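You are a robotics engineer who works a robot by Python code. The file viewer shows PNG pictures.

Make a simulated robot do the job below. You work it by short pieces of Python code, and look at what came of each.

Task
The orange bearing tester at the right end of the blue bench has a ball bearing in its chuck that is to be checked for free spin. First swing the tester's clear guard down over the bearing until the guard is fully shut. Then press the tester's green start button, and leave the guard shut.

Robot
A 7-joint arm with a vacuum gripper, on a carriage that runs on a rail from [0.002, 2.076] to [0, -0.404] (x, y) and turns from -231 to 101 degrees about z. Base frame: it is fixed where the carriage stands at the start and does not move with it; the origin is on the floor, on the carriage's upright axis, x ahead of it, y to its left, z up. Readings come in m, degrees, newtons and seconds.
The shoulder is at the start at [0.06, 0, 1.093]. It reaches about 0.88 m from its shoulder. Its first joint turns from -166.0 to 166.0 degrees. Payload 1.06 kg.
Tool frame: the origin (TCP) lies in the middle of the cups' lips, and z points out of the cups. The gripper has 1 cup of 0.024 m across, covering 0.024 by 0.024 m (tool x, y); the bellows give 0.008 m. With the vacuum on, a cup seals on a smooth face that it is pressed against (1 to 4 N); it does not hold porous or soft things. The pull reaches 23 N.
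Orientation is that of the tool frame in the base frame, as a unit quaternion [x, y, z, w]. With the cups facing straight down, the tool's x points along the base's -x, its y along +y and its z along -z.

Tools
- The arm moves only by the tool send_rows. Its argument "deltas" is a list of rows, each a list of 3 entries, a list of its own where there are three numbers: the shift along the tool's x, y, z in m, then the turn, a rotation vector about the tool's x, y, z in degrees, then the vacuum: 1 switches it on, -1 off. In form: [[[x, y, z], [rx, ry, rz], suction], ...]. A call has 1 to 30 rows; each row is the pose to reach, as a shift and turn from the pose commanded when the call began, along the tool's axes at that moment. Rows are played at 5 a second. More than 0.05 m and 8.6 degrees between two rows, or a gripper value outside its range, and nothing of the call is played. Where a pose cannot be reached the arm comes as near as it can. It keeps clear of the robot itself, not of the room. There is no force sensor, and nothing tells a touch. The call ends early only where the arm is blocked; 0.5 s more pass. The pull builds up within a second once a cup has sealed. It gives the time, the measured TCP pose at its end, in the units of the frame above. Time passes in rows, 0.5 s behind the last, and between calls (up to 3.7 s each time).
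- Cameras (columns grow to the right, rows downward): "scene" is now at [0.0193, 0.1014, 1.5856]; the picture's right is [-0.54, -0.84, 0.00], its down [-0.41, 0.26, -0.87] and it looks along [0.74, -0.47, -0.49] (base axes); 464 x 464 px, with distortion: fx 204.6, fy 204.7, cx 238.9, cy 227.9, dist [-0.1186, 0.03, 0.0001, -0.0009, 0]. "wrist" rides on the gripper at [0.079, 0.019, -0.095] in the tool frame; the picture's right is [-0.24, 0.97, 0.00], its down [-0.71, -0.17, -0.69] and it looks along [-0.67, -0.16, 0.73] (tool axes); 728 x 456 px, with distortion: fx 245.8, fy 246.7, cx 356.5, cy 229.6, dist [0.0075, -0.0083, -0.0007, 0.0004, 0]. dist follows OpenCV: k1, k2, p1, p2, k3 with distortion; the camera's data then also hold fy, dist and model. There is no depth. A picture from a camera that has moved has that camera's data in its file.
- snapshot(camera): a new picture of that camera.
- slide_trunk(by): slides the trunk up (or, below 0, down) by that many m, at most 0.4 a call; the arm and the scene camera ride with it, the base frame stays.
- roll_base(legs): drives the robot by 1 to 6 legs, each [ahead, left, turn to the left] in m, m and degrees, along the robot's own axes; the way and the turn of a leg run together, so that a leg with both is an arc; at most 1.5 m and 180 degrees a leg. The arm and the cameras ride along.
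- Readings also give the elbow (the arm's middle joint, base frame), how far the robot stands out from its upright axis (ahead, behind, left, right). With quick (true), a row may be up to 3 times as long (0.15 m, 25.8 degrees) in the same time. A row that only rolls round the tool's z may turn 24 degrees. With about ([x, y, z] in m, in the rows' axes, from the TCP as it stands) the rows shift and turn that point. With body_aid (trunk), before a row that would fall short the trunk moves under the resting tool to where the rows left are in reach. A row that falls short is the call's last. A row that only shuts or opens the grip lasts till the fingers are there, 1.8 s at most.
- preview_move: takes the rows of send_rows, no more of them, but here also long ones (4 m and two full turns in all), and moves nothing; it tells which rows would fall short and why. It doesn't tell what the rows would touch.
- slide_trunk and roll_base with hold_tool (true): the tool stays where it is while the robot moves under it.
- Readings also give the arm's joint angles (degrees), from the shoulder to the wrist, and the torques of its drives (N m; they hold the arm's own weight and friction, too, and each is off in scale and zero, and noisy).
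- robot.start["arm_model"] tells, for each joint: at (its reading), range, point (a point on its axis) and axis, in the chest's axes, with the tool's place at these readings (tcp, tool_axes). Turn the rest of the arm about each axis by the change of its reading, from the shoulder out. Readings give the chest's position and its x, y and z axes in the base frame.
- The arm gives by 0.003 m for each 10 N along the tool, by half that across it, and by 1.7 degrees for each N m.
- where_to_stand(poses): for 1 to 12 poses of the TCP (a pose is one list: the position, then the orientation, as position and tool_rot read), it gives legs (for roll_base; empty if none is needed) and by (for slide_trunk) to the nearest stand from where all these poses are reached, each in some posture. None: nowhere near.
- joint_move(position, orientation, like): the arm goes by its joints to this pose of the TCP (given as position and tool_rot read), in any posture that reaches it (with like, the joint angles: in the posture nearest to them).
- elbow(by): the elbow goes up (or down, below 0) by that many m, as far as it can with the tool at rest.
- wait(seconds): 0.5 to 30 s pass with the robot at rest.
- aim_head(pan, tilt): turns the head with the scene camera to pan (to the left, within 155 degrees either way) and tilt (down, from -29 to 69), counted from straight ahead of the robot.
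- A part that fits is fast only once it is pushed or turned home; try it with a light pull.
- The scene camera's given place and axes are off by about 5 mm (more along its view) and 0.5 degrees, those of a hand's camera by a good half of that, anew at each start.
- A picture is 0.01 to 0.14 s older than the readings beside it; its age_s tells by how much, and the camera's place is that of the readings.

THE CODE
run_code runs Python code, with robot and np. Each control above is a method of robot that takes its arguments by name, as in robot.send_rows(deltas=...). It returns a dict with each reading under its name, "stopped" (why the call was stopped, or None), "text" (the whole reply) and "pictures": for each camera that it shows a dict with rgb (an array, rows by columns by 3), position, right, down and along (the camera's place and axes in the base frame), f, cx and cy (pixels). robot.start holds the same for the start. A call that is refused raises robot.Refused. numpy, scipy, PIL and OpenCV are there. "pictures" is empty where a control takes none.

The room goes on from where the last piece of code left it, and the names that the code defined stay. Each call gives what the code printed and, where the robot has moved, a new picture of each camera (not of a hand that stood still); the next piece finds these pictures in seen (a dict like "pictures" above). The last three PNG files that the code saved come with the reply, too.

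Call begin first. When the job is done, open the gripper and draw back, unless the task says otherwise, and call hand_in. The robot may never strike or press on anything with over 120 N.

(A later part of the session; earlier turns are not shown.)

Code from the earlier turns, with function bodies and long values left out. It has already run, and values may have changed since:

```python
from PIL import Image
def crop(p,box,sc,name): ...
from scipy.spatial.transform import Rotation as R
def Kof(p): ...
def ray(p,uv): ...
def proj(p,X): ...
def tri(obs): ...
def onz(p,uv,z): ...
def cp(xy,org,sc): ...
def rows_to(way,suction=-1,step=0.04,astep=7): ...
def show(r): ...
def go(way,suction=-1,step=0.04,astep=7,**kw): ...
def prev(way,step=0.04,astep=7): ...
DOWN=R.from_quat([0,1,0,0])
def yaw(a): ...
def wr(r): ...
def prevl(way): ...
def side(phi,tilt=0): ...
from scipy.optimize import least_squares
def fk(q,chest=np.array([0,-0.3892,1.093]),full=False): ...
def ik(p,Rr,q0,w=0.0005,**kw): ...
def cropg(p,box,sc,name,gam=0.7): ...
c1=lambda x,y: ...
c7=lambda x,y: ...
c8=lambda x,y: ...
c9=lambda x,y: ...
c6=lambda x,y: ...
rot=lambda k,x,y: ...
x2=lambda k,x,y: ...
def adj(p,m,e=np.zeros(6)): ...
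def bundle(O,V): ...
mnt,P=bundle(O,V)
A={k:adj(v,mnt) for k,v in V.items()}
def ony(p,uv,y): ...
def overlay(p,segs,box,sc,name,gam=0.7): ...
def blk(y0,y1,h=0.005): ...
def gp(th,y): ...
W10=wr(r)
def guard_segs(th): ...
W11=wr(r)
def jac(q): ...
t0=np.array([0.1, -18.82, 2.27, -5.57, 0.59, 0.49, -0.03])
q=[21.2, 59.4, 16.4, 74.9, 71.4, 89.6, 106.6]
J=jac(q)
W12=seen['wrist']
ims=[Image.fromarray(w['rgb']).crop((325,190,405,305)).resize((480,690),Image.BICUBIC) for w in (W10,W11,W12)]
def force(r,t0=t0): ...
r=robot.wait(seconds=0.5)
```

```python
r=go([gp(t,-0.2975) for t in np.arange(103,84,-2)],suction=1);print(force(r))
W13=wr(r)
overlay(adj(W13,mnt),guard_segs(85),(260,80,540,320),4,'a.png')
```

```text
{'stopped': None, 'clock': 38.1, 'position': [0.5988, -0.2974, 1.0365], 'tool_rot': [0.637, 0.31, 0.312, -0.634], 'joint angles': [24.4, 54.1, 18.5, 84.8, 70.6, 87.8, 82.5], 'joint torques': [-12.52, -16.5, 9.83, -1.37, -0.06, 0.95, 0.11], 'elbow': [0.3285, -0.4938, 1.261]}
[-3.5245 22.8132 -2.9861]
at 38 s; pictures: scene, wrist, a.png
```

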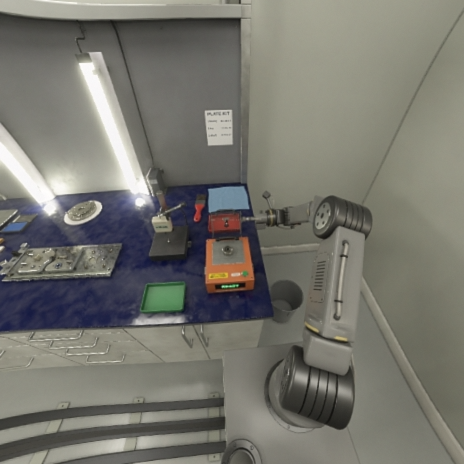

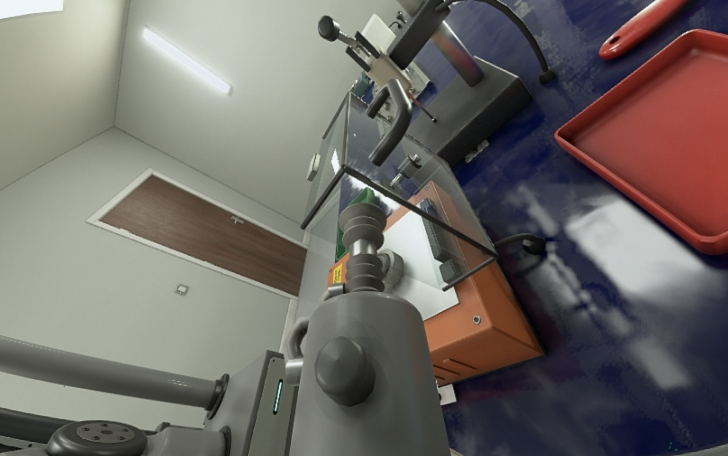

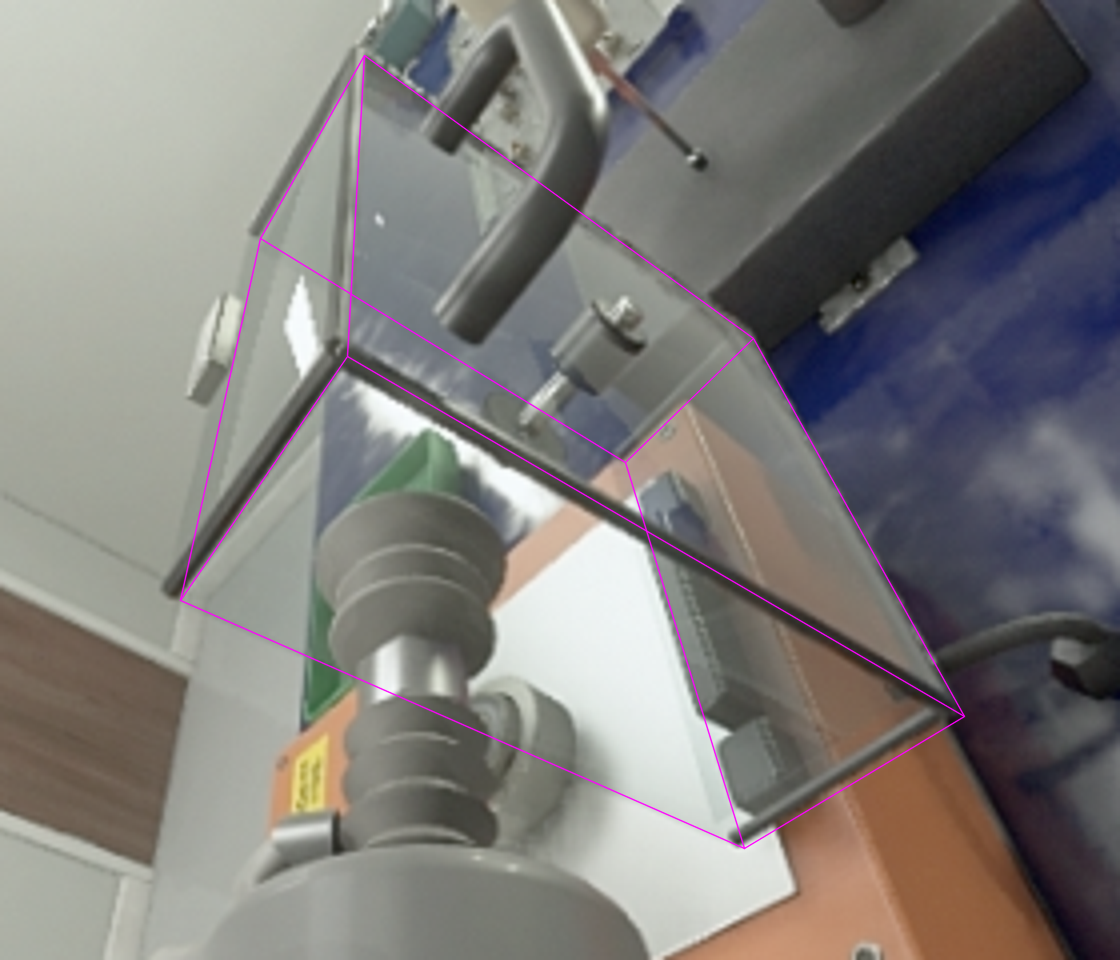

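```python
r=go([gp(t,-0.2975) for t in np.arange(82.5,24,-2.5)],suction=1)
W14=wr(r)
overlay(adj(W14,mnt),guard_segs(25),(260,80,540,320),4,'a.png')
crop(robot.snapshot(camera='scene')['pictures']['scene'],(190,190,330,310),7,'b.png')
```

```text
{'stopped': None, 'clock': 43.2, 'position': [0.5112, -0.2968, 0.9957], 'tool_rot': [0.397, 0.585, 0.587, -0.394], 'joint angles': [32.2, 50.8, 22.5, 104.8, 67.1, 82.9, 8.6], 'joint torques': [-11.17, -14.16, 10.3, 0.85, 0.03, 0.89, 0.15], 'elbow': [0.3038, -0.5248, 1.2763]}
at 43 s; pictures: scene, wrist, a.png, b.png
```

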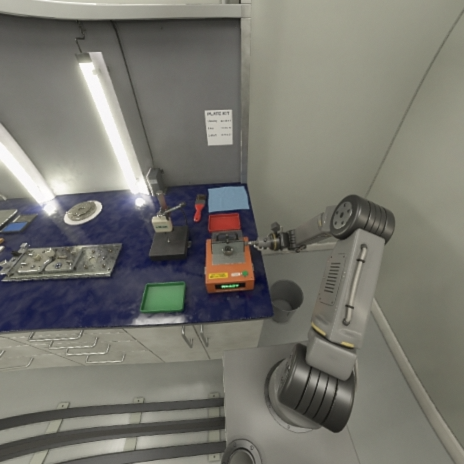

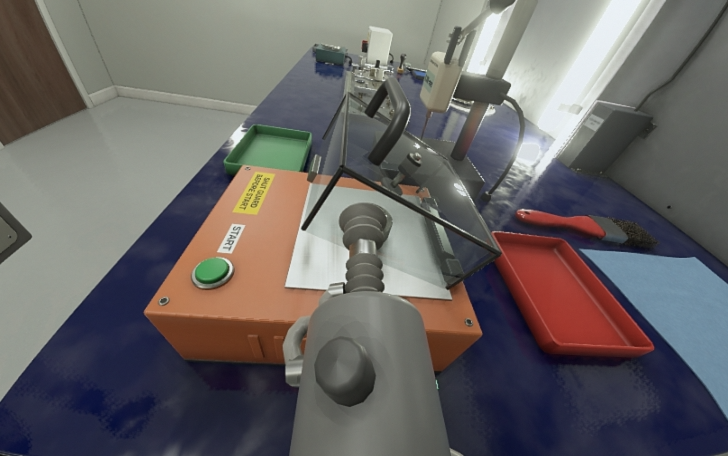

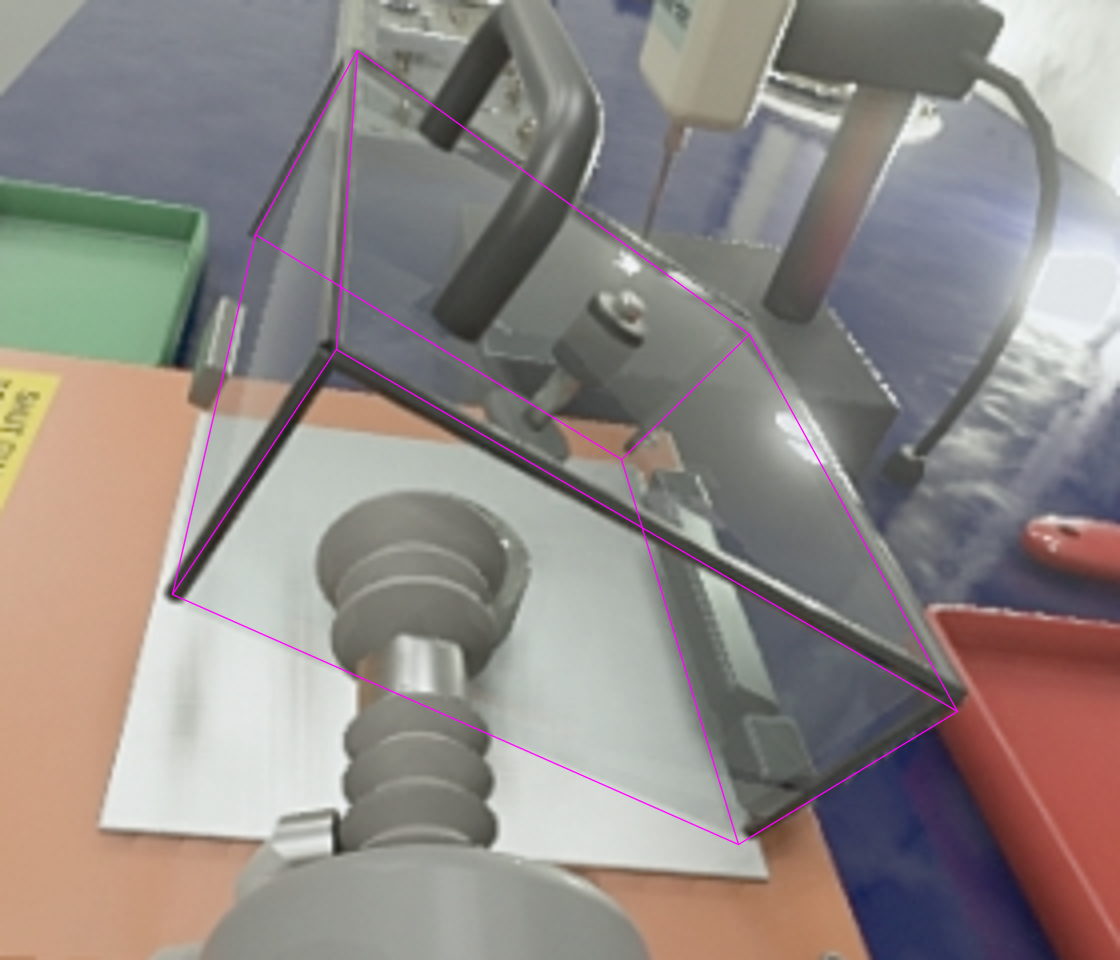

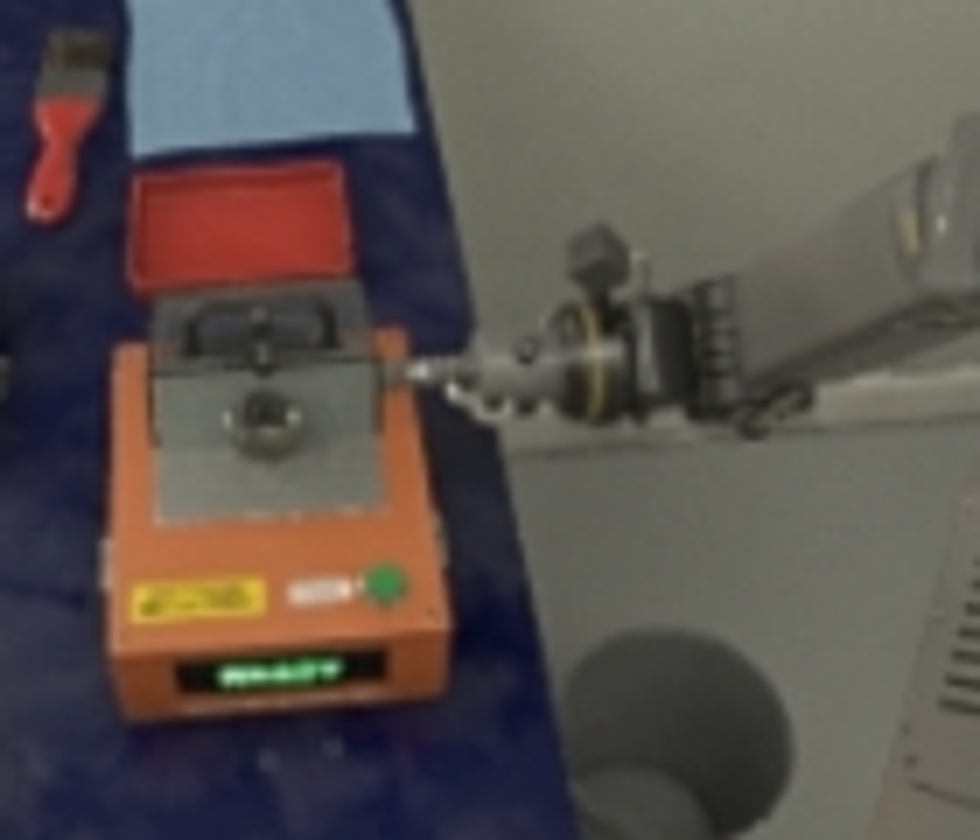

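```python
r=go([gp(t,-0.2975) for t in np.arange(23,5.9,-17/9)],suction=1);tb=np.array(r['joint torques']);W15=wr(r)
for t in (3,1.5,0):
    r=go([gp(t+0.7,-0.2975),gp(t,-0.2975)],suction=1);print(t,force(r,tb))
W16=wr(r)
overlay(adj(W15,mnt),guard_segs(6),(260,80,540,320),4,'a.png')
overlay(adj(W16,mnt),[],(260,80,540,320),4,'b.png')
```

```text
{'stopped': None, 'clock': 45.5, 'position': [0.4979, -0.2968, 0.9662], 'tool_rot': [0.295, 0.644, 0.643, -0.291], 'joint angles': [34.0, 54.3, 23.6, 106.2, 64.8, 80.4, -13.9], 'joint torques': [-11.34, -13.6, 11.03, 2.02, -0.33, 1.74, 0.11], 'elbow': [0.3097, -0.5335, 1.2604]}
{'stopped': None, 'clock': 46.3, 'position': [0.4962, -0.2973, 0.9614], 'tool_rot': [0.279, 0.65, 0.651, -0.275], 'joint angles': [34.3, 55.1, 23.8, 106.2, 64.5, 80.1, -17.2], 'joint torques': [-11.12, -13.73, 10.96, 2.46, -0.5, 1.79, 0.08], 'elbow': [0.3095, -0.5369, 1.2592]}
3 [-1.4365 -0.6693  0.5044]
{'stopped': None, 'clock': 46.8, 'position': [0.4962, -0.2968, 0.9611], 'tool_rot': [0.273, 0.652, 0.653, -0.27], 'joint angles': [34.4, 55.3, 23.8, 106.1, 64.4, 80.0, -18.3], 'joint torques': [-11.38, -11.92, 10.04, 3.11, -1.26, 0.81, -0.16], 'elbow': [0.3105, -0.5383, 1.2553]}
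1.5 [-1.838   0.1475 -4.7547]
{'stopped': None, 'clock': 47.4, 'position': [0.4959, -0.2969, 0.961], 'tool_rot': [0.262, 0.656, 0.658, -0.261], 'joint angles': [34.5, 55.5, 24.0, 105.9, 64.2, 80.1, -19.8], 'joint torques': [-11.45, -9.21, 7.75, 4.28, -2.06, -0.78, -0.08], 'elbow': [0.3127, -0.5389, 1.2547]}
0 [ -2.6752   0.2018 -13.4379]
at 47 s; pictures: scene, wrist, a.png, b.png
```

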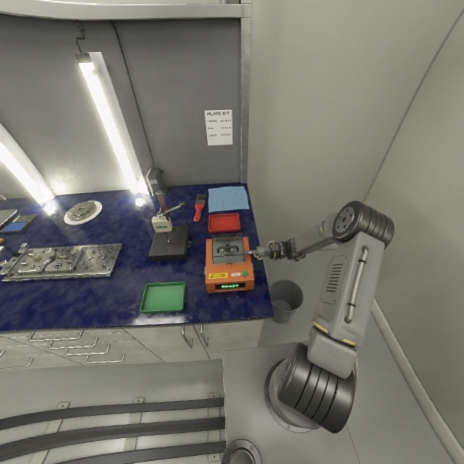

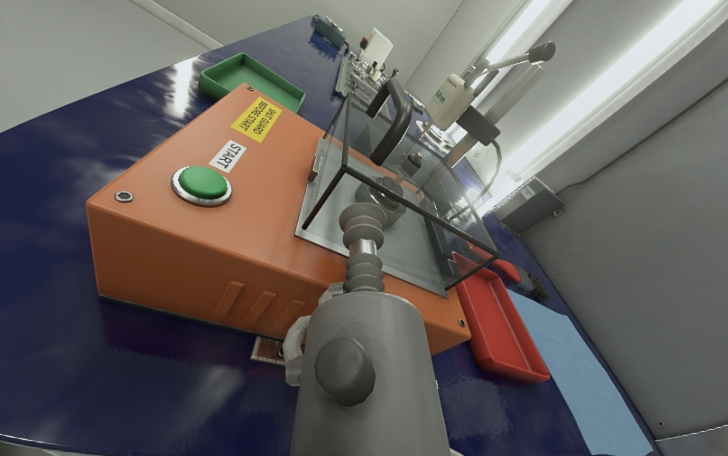

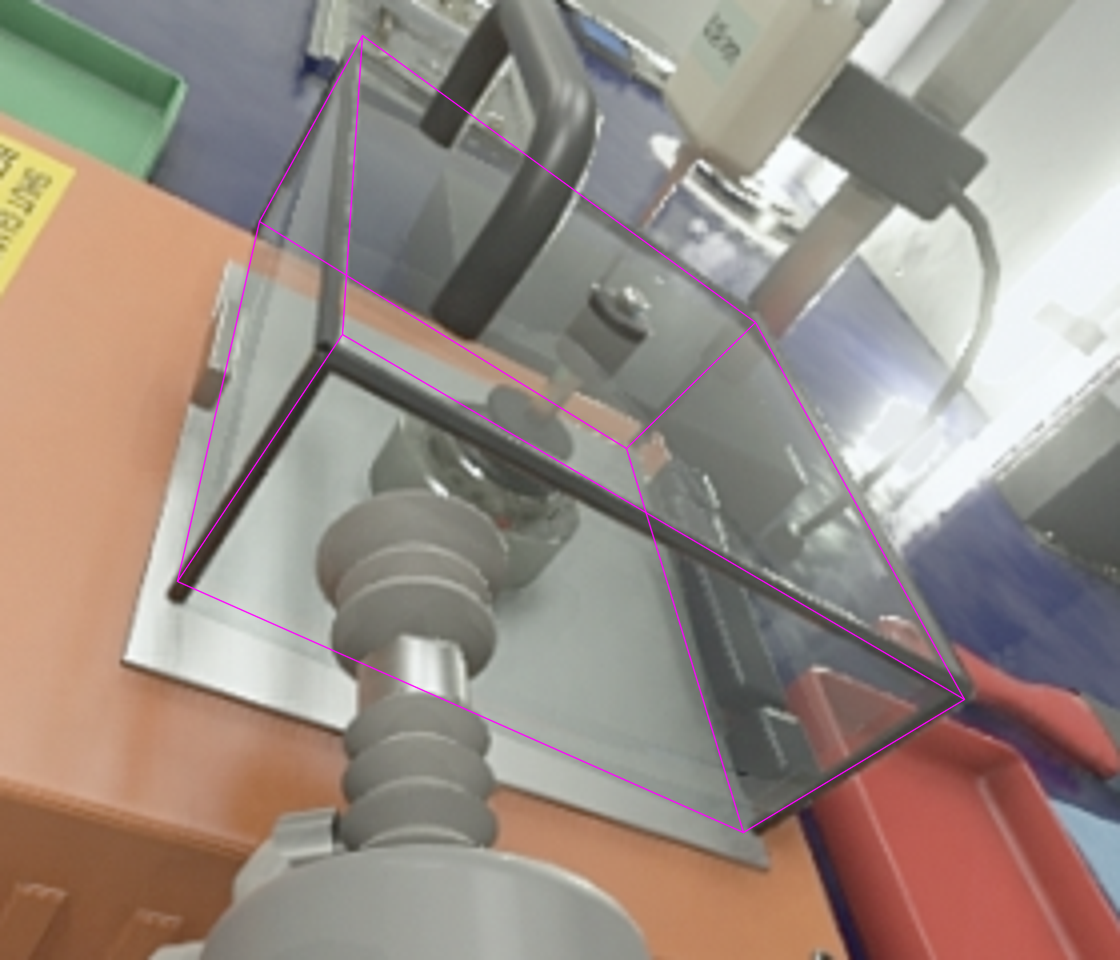

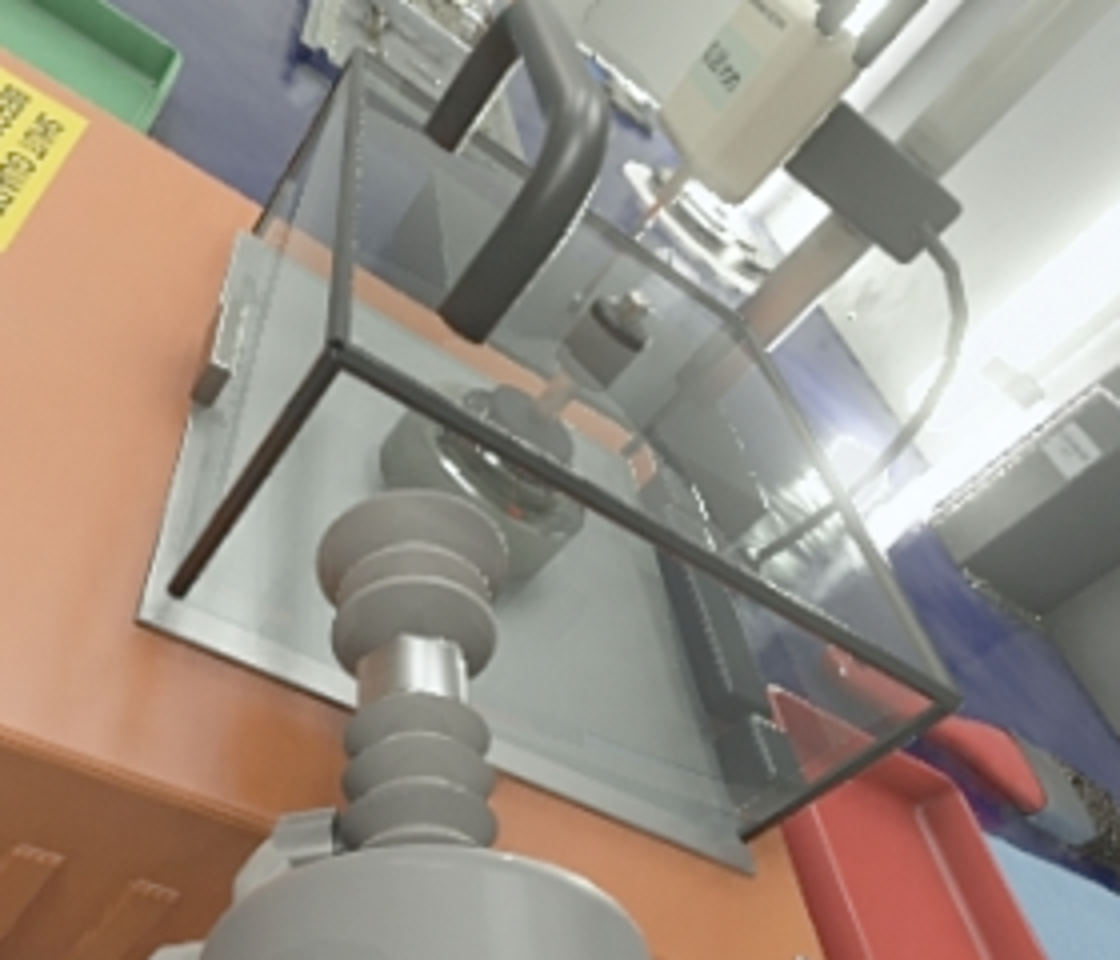

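```python
def refine(p,obs):
    def f(e): 
        q=adj(p,mnt,e);return np.r_[np.concatenate([(proj(q,P[k])[0]-uv)/0.5 for k,uv in obs]),e[:3]/0.002,e[3:]/np.radians(.4)]
    o=least_squares(f,np.zeros(6),x_scale=0.001);print('res',(o.fun[:2*len(obs)]*.5).round(1),o.x);return adj(p,mnt,o.x)
c=lambda x,y:cp((x,y),(260,80),4)
q16=refine(W16,[('plFR',c(138,620)),('plBR',c(752,872)),('plFL',c(243,232)),('scFR',(124,196)),('scBR',(461.5,324)),('scFL',(250,88.5))])
g={k:ony(q16,c(*xy),-0.297) for k,xy in dict(A=(338,343),B=(175,595),C=(960,700),D=(742,835)).items()}
print(g)
for a,b in('AC','BD'): d=g[a]-g[b];print(np.degrees(np.arctan2(d[2],-d[0])),np.linalg.norm(d))
overlay(q16,guard_segs(0),(260,80,540,320),4,'a.png')
```

```text
res [ 0.3 -0.2  0.1  0.8 -0.2  0.  -0.2  0.2 -0.1 -0.8  0.4 -0.1] [ 0.0001  0.0018 -0.0009  0.0031 -0.0022 -0.0002]
{'A': array([ 0.4715, -0.297 ,  0.9819]), 'B': array([ 0.4722, -0.297 ,  0.938 ]), 'C': array([ 0.5791, -0.297 ,  0.9822]), 'D': array([ 0.5783, -0.297 ,  0.9397])}
-0.1371956484952365 0.10755015962236346
-0.8847709820838923 0.10614951943610935
at 47 s; pictures: a.png
```

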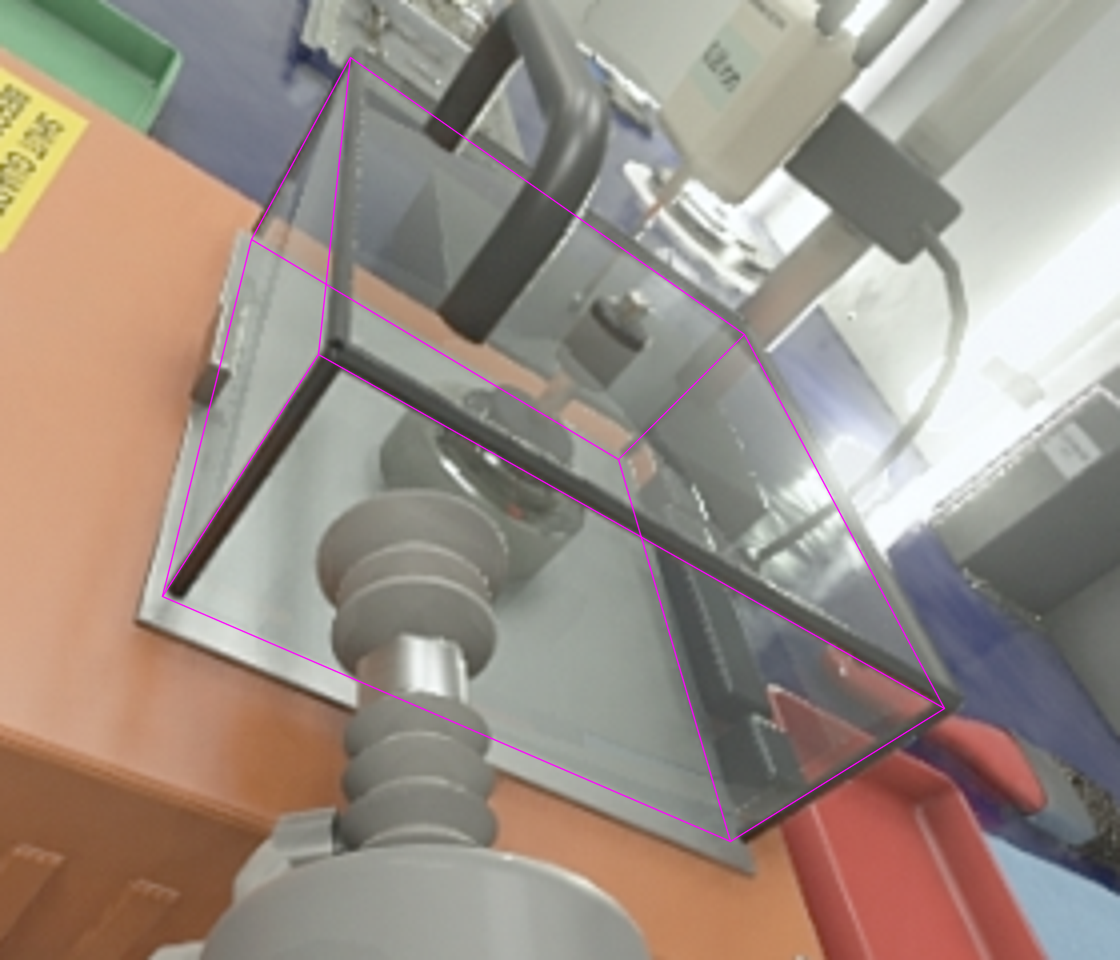

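```python
r=go([gp(1.2,-0.2975)],suction=1)
r=go([gp(1.2,-0.2975)]*4,suction=-1)
r=robot.wait(seconds=1);show(r)
r=go([gp(1.2,-0.301),gp(1.2,-0.305),gp(1.2,-0.315)],step=0.004)
r=go([gp(1.2,-0.35)],step=0.012)
W17=wr(r)
crop(W17,(150,60,520,320),4,'a.png')
```

```text
{'stopped': None, 'clock': 47.9, 'position': [0.4958, -0.2968, 0.9608], 'tool_rot': [0.265, 0.655, 0.657, -0.264], 'joint angles': [34.5, 55.4, 24.0, 106.1, 64.3, 80.0, -19.3], 'joint torques': [-12.51, -11.35, 9.52, 3.57, -1.13, 0.75, 0.2], 'elbow': [0.311, -0.5388, 1.2543]}
{'stopped': None, 'clock': 49.0, 'position': [0.4929, -0.2963, 0.9597], 'tool_rot': [0.268, 0.654, 0.655, -0.267], 'joint angles': [34.5, 55.4, 24.0, 106.4, 64.3, 80.0, -19.1], 'joint torques': [-0.59, -14.98, 3.32, -2.75, 0.3, 0.7, 0.02], 'elbow': [0.312, -0.5388, 1.2557]}
{'stopped': None, 'clock': 50.0, 'position': [0.4929, -0.2963, 0.9597], 'tool_rot': [0.268, 0.654, 0.655, -0.267], 'joint angles': [34.5, 55.3, 24.0, 106.4, 64.3, 80.0, -19.1], 'joint torques': [-0.69, -14.92, 3.38, -2.9, 0.26, 0.71, 0.02], 'elbow': [0.312, -0.5388, 1.2557]}
{'stopped': None, 'clock': 51.4, 'position': [0.4942, -0.313, 0.9601], 'tool_rot': [0.268, 0.654, 0.655, -0.267], 'joint angles': [35.7, 55.5, 23.0, 105.3, 62.8, 81.8, -18.5], 'joint torques': [-0.07, -15.16, 2.9, -3.4, 0.34, 0.75, 0.02], 'elbow': [0.3078, -0.5428, 1.2519]}
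{'stopped': None, 'clock': 52.4, 'position': [0.4944, -0.3489, 0.9595], 'tool_rot': [0.268, 0.654, 0.656, -0.266], 'joint angles': [38.0, 56.0, 21.2, 102.7, 60.1, 85.4, -17.2], 'joint torques': [-0.19, -15.12, 2.67, -3.41, 0.37, 0.73, 0.01], 'elbow': [0.3024, -0.5556, 1.2497]}
at 52 s; pictures: scene, wrist, a.png
```

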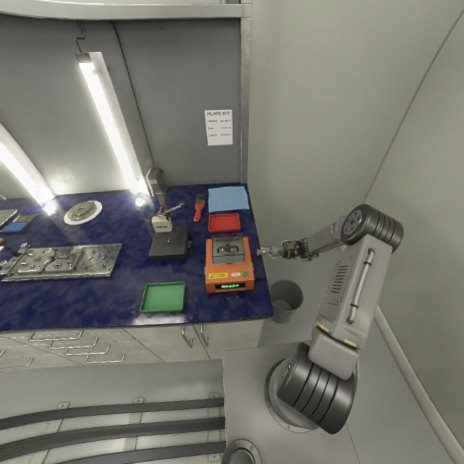

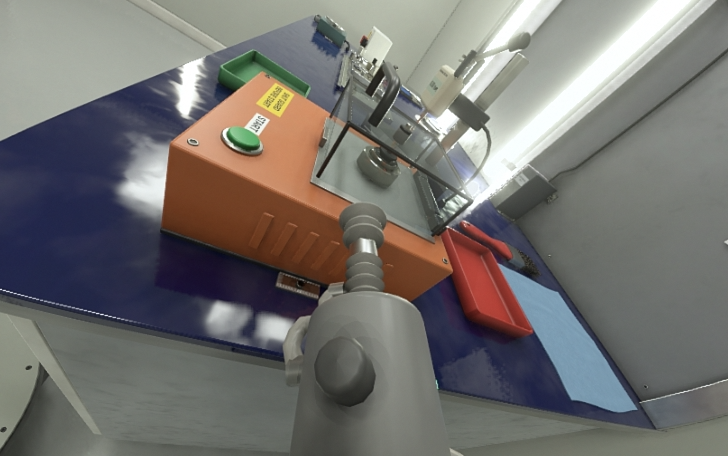

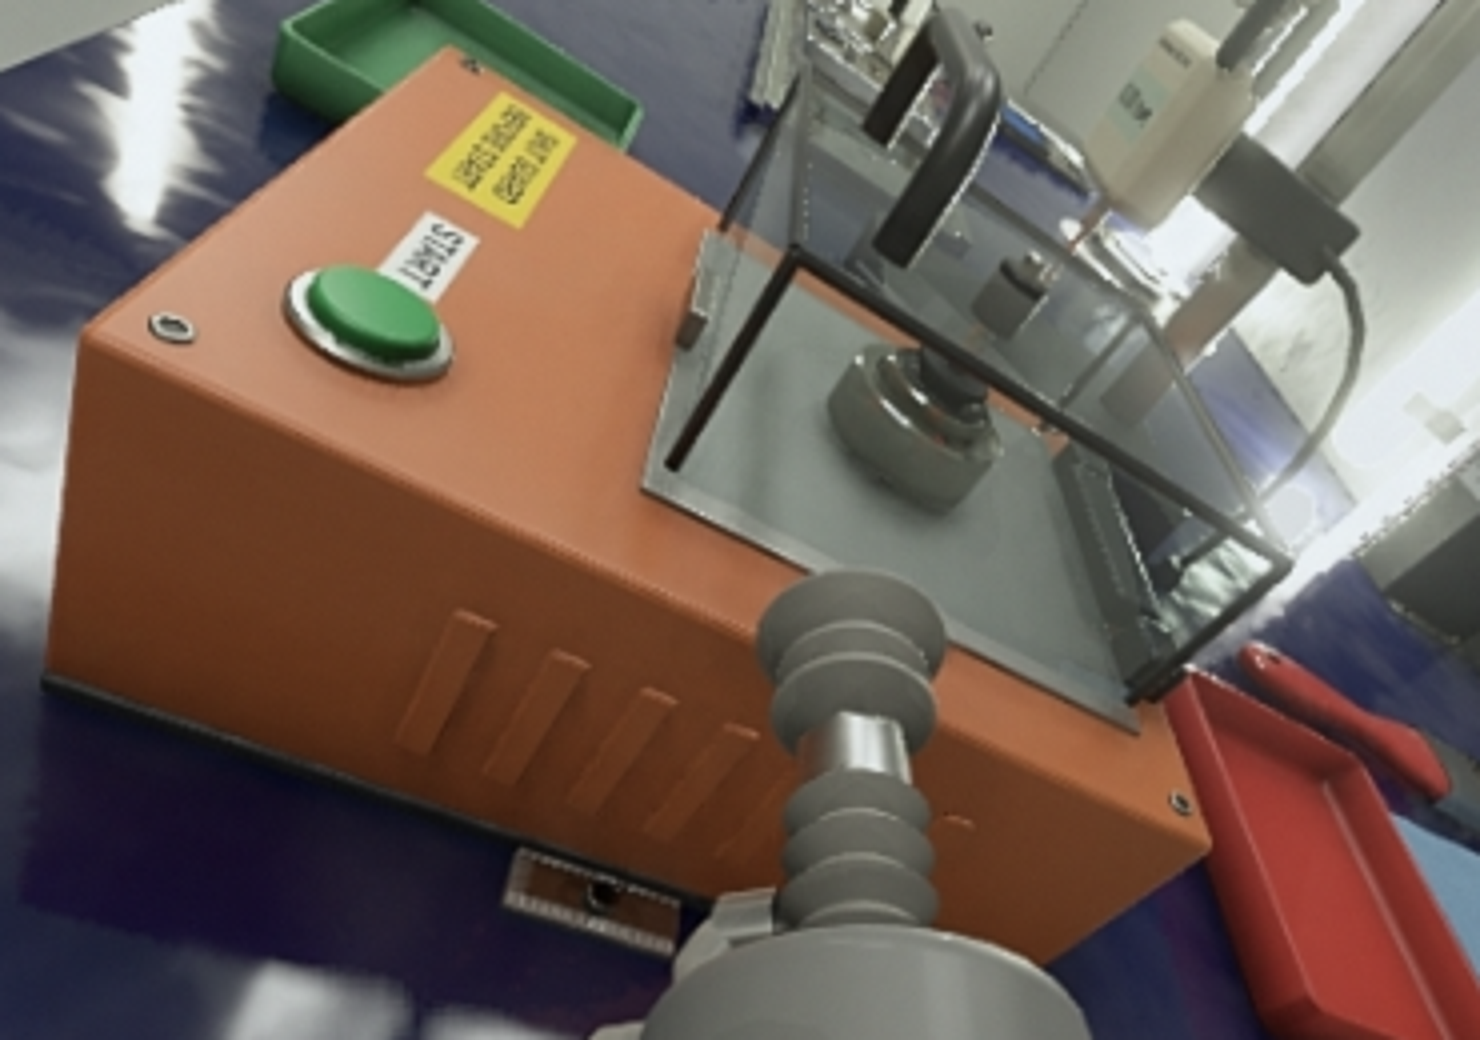

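```python
c=lambda x,y:cp((x,y),(150,60),4)
q17=refine(W17,[('plFR',c(641,487)),('plBR',c(1139,731)),('plFL',c(705,230)),('scFR',c(171,326)),('scBR',c(1182,802)),('scFL',c(470,66))])
g={k:ony(q17,c(*xy),-0.297) for k,xy in dict(A=(797,250),B=(673,467),C=(1290,567),D=(1132,700)).items()}
print(g)
for a,b in('AC','BD'): d=g[a]-g[b];print(np.degrees(np.arctan2(d[2],-d[0])),np.linalg.norm(d))
print('btn',tri([(q17,c(376,303)),(q16,(204.5,181)),(A['1'],(400,65)),(A['5'],rot('5',499,460)[1]),(adj(W14,mnt),(211,270))]))
way=[((0.48,-0.38,1.04),side(-50,0)),((0.44,-0.34,1.06),side(-70,45)),((0.4215,-0.296,1.02),DOWN)]
prevl(way)
r=go(way);W18=wr(r)
```

```text
res [ 0.3 -0.3 -0.2  0.1  0.3  0.1 -0.1  0.3 -0.1  0.  -0.1 -0.2] [ 0.      0.002   0.0007  0.0041 -0.0022  0.0033]
{'A': array([ 0.4723, -0.297 ,  0.9814]), 'B': array([ 0.4726, -0.297 ,  0.9389]), 'C': array([ 0.5804, -0.297 ,  0.9804]), 'D': array([ 0.5796, -0.297 ,  0.9393])}
0.4997257295245413 0.10804610971563973
-0.22471028419065275 0.10707242628455775
btn (array([ 0.4216, -0.2951,  0.9391]), [0.0006, 0.0003, 0.0013, 0.0015, 0.0006])
every row is in reach
{'stopped': None, 'clock': 56.7, 'position': [0.4237, -0.2959, 1.0199], 'tool_rot': [0.001, 1.0, 0.003, 0.0], 'joint angles': [9.3, 9.4, 24.6, 122.0, -4.8, 49.5, 18.7], 'joint torques': [0.22, -9.14, 0.48, -6.2, 0.12, 0.05, -0.05], 'elbow': [0.1497, -0.387, 1.4179]}
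at 57 s; pictures: scene, wrist
```

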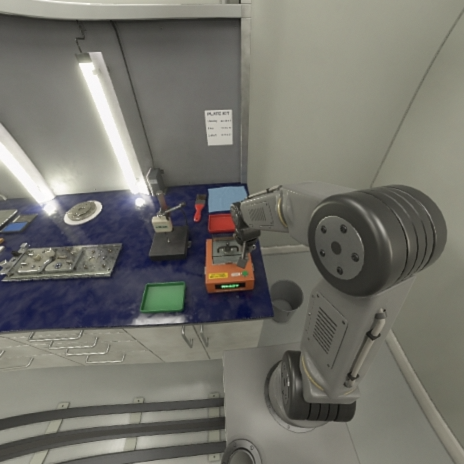

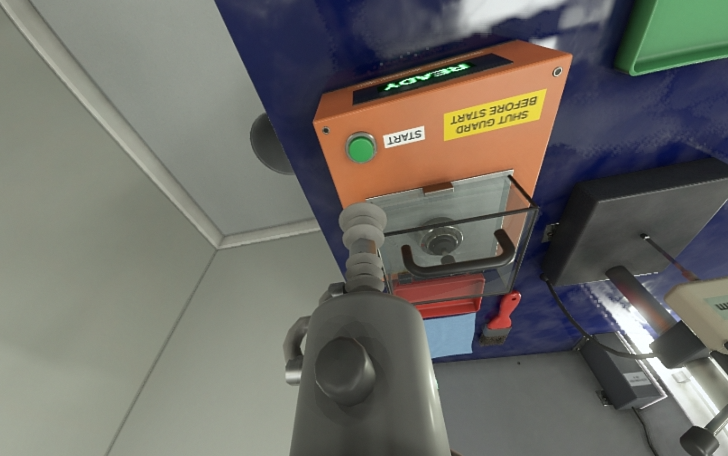

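```python
bx,by=0.4205,-0.2958
r=go([((bx,by,0.97),DOWN),((bx,by,0.95),DOWN)],step=0.012);W19=wr(r);tb=np.array(r['joint torques'])
q=adj(W19,mnt);p=np.array(r['position'])
circ=lambda c,rr:[np.array(c)+rr*np.array([np.cos(a),np.sin(a),0]) for a in np.linspace(0,2*np.pi,30)]
overlay(q,[circ([p[0],p[1],0.939],0.009)],(290,130,450,290),6,'a.png',1)
```

```text
{'stopped': None, 'clock': 58.4, 'position': [0.4213, -0.295, 0.9497], 'tool_rot': [0.001, 1.0, -0.002, -0.002], 'joint angles': [6.1, 18.0, 22.2, 125.5, -11.1, 38.5, 24.3], 'joint torques': [0.02, -10.67, 0.78, -5.35, 0.06, -0.03, 0.01], 'elbow': [0.194, -0.3886, 1.3967]}
at 58 s; pictures: scene, wrist, a.png
```

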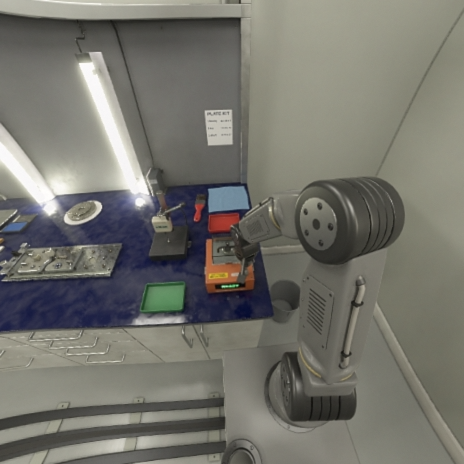

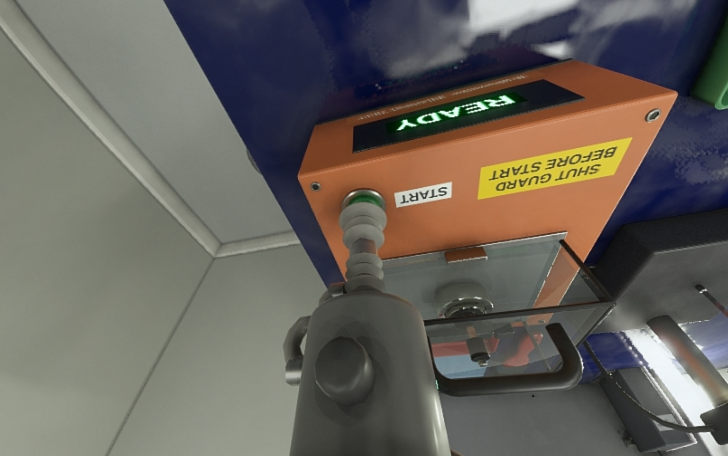

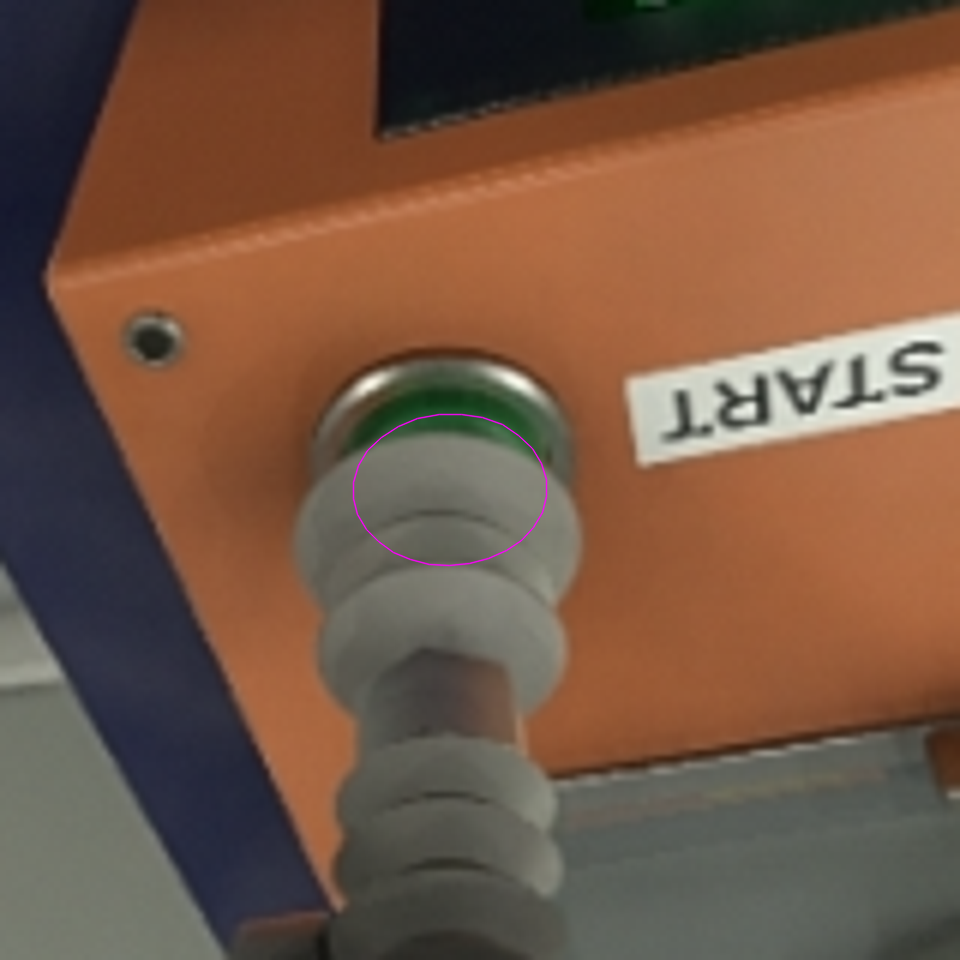

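```python
def disp(w): 
    a=w['rgb'][60:160,340:600].astype(float);return (a[...,1]>200)&(a[...,0]<200)|((a.max(2)>235)&(a[...,2]<120))
pics=[]
for z in (0.942,0.939,0.937,0.935,0.933,0.931,0.929,0.927):
    r=go([((bx,by,z),DOWN)],step=0.004);F=force(r,tb);w=wr(r);pics.append(w)
    print(z,F,disp(w).sum())
    if F[2]<-11: break
r=go([((bx,by,0.96),DOWN)],step=0.012);w=wr(r);pics.append(w)
tiles=[np.array(Image.fromarray(p['rgb']).crop((300,50,620,300))) for p in pics]
while len(tiles)%3: tiles.append(np.zeros_like(tiles[0]))
Image.fromarray(np.vstack([np.hstack(tiles[i:i+3]) for i in range(0,len(tiles),3)])).save('a.png')
```

```text
{'stopped': None, 'clock': 59.1, 'position': [0.4216, -0.2962, 0.9412], 'tool_rot': [0.001, 1.0, -0.002, -0.002], 'joint angles': [5.8, 19.2, 21.7, 125.8, -11.8, 37.1, 24.8], 'joint torques': [-0.26, -10.58, 0.71, -4.85, -0.03, -0.03, 0.03], 'elbow': [0.2017, -0.3864, 1.3957]}
0.942 [-0.866   0.0318 -0.1036] 175
{'stopped': None, 'clock': 59.6, 'position': [0.4215, -0.2951, 0.9393], 'tool_rot': [0.001, 1.0, -0.002, -0.002], 'joint angles': [5.6, 19.7, 21.5, 125.7, -12.1, 36.7, 25.0], 'joint torques': [-0.06, -10.63, 0.78, -4.51, 0.1, -0.06, -0.02], 'elbow': [0.2027, -0.3847, 1.394]}
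0.939 [-1.5399 -0.2249  0.2077] 195
{'stopped': None, 'clock': 60.1, 'position': [0.4213, -0.2948, 0.9378], 'tool_rot': [0.001, 1.0, -0.002, -0.001], 'joint angles': [5.6, 19.8, 21.4, 125.7, -12.2, 36.6, 25.1], 'joint torques': [-0.1, -10.18, 0.7, -4.59, 0.06, 0.01, 0.0], 'elbow': [0.2045, -0.3872, 1.3938]}
0.937 [-0.9182 -0.0947 -1.1514] 184
{'stopped': None, 'clock': 60.8, 'position': [0.422, -0.2949, 0.9349], 'tool_rot': [0.001, 1.0, -0.002, -0.001], 'joint angles': [5.3, 20.1, 21.3, 125.7, -12.4, 36.3, 25.4], 'joint torques': [-0.44, -9.59, 0.48, -4.34, -0.05, -0.1, 0.04], 'elbow': [0.2078, -0.3852, 1.3922]}
0.935 [-0.5134  0.1862 -3.0878] 198
{'stopped': None, 'clock': 61.4, 'position': [0.4231, -0.295, 0.934], 'tool_rot': [0.0, 1.0, -0.002, -0.001], 'joint angles': [5.3, 20.3, 21.2, 125.8, -12.6, 35.9, 25.5], 'joint torques': [0.37, -9.76, 0.38, -4.2, -0.08, 0.12, 0.0], 'elbow': [0.2084, -0.3885, 1.3924]}
0.933 [-1.0204 -1.099  -2.2803] 186
{'stopped': None, 'clock': 62.8, 'position': [0.4218, -0.2953, 0.9328], 'tool_rot': [0.001, 1.0, -0.001, 0.0], 'joint angles': [5.2, 20.5, 21.1, 125.8, -12.7, 35.7, 25.6], 'joint torques': [-0.17, -9.54, 0.71, -4.4, 0.01, -0.17, -0.01], 'elbow': [0.209, -0.3866, 1.3897]}
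0.931 [-0.2981  0.2514 -3.2535] 192
{'stopped': None, 'clock': 64.3, 'position': [0.4229, -0.2945, 0.9311], 'tool_rot': [0.001, 1.0, -0.002, 0.0], 'joint angles': [5.0, 20.8, 20.9, 125.8, -12.9, 35.4, 25.8], 'joint torques': [-1.19, -8.77, 1.17, -4.51, 0.13, -0.29, 0.03], 'elbow': [0.2107, -0.3867, 1.3921]}
0.929 [ 0.4462  2.4162 -5.5773] 185
{'stopped': None, 'clock': 65.8, 'position': [0.4213, -0.2948, 0.9276], 'tool_rot': [0.001, 1.0, -0.001, -0.001], 'joint angles': [4.8, 21.2, 20.8, 125.8, -13.1, 35.1, 26.0], 'joint torques': [-0.56, -8.67, 0.54, -3.83, 0.0, -0.11, 0.03], 'elbow': [0.2139, -0.3876, 1.3912]}
0.927 [-0.5276  0.5728 -5.6128] 220
{'stopped': None, 'clock': 67.6, 'position': [0.4214, -0.2937, 0.9592], 'tool_rot': [0.001, 1.0, -0.002, -0.001], 'joint angles': [6.2, 16.8, 22.3, 125.1, -10.0, 39.9, 23.5], 'joint torques': [-0.06, -9.51, 0.74, -5.35, -0.05, 0.04, 0.0], 'elbow': [0.1888, -0.3882, 1.401]}
at 68 s; pictures: scene, wrist, a.png
```

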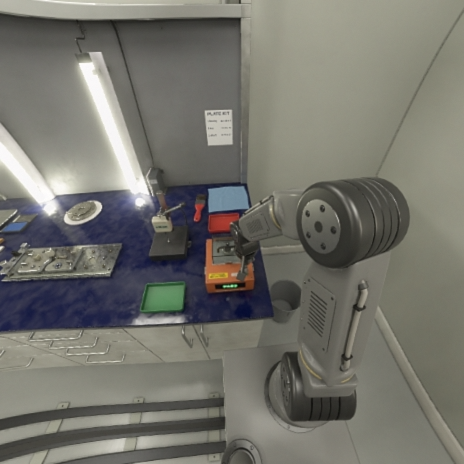

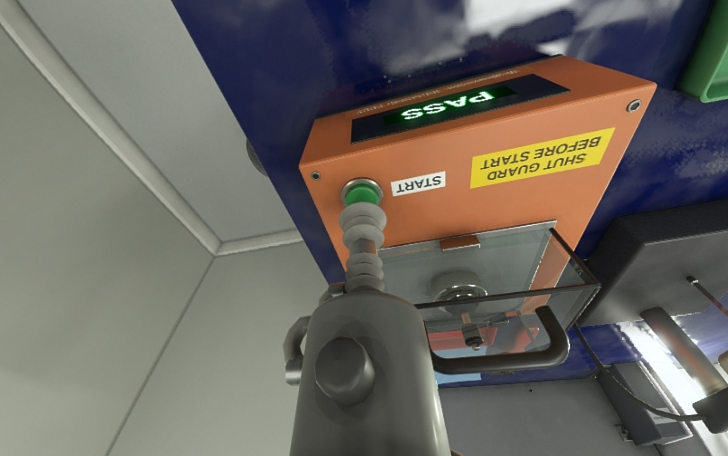

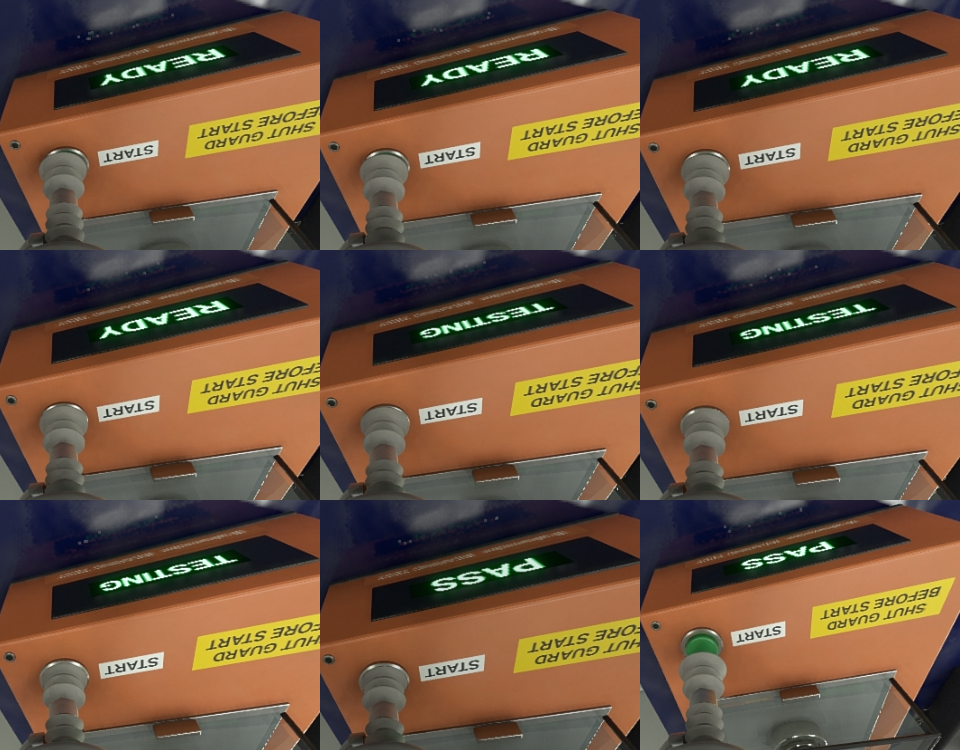

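```python
r=go([((bx,by,1.05),DOWN),((0.36,-0.36,1.16),DOWN)])
r=robot.wait(seconds=2)
w=wr(r);crop(w,(370,90,620,330),4,'a.png')
crop(robot.snapshot(camera='scene')['pictures']['scene'],(130,170,290,330),6,'b.png')
```

```text
{'stopped': None, 'clock': 69.5, 'position': [0.3613, -0.3607, 1.1609], 'tool_rot': [0.001, 1.0, -0.001, -0.001], 'joint angles': [13.9, -14.2, 15.8, 120.4, 3.9, 73.3, 0.9], 'joint torques': [-0.21, -4.16, -0.28, -7.48, -0.05, 0.1, 0.03], 'elbow': [0.0154, -0.3647, 1.4266]}
at 71 s; pictures: scene, wrist, a.png, b.png
```

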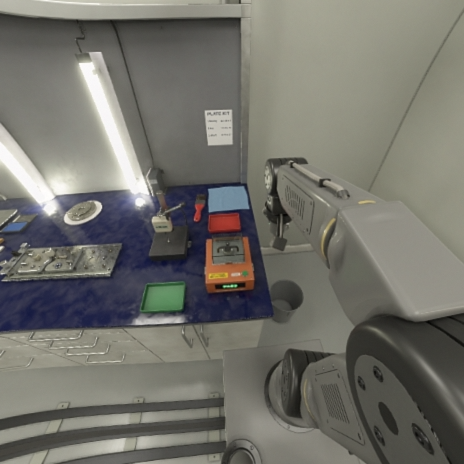

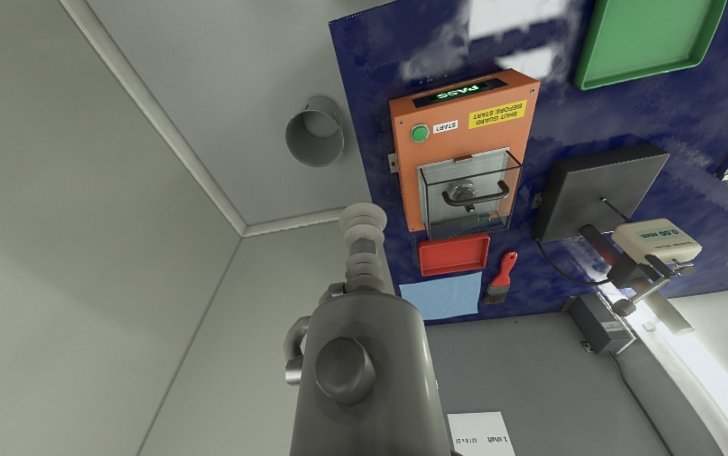

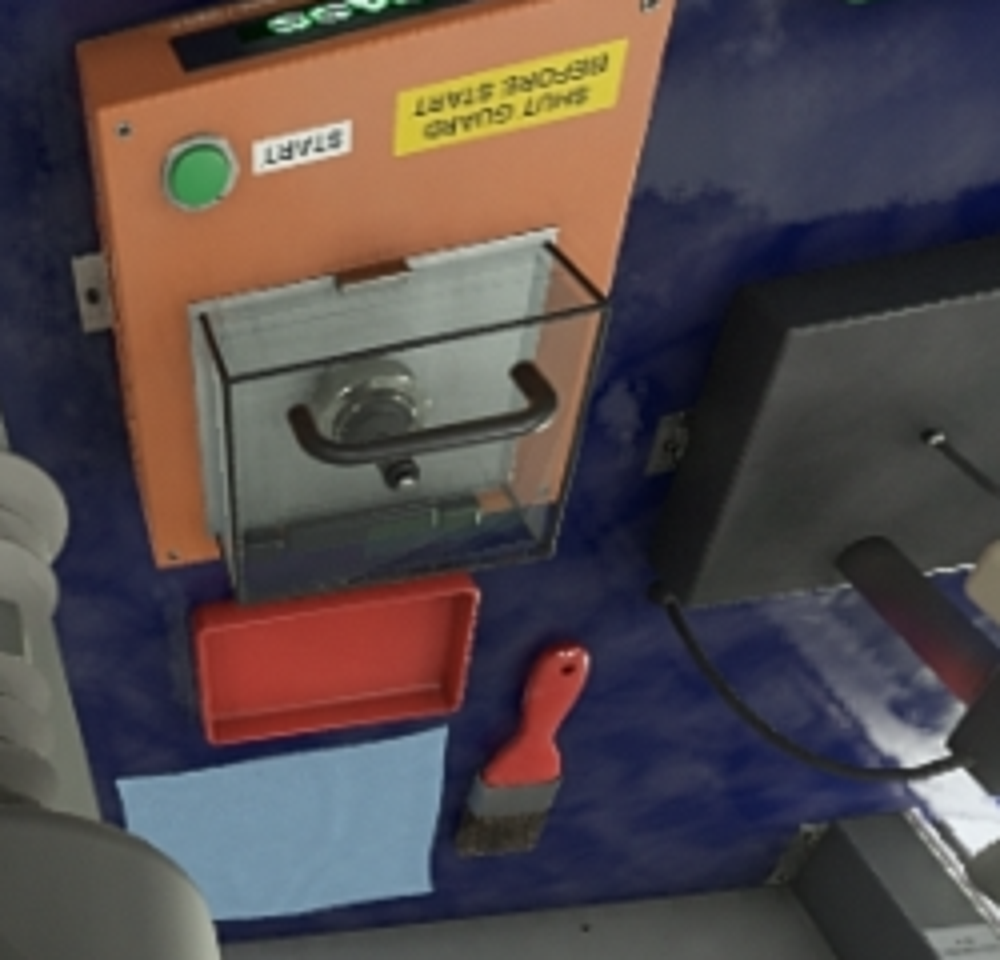

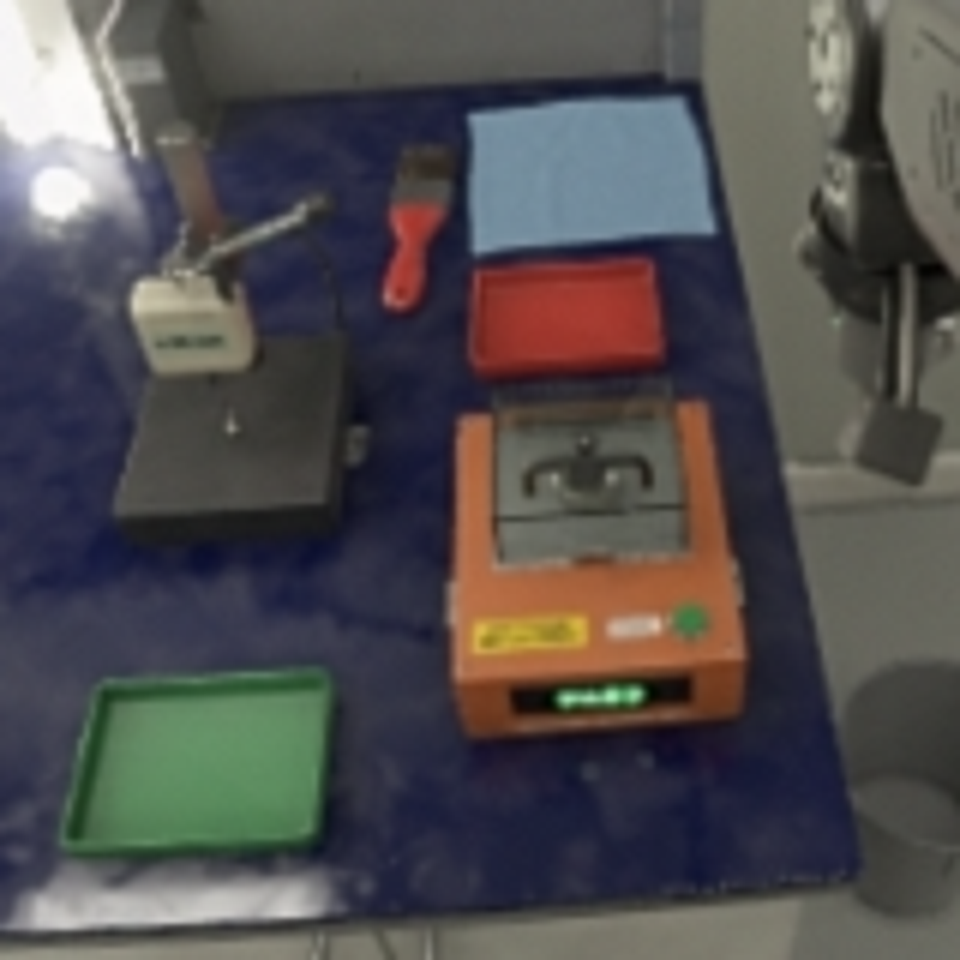

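Request:
hand_in()

```text
Handed in.
```

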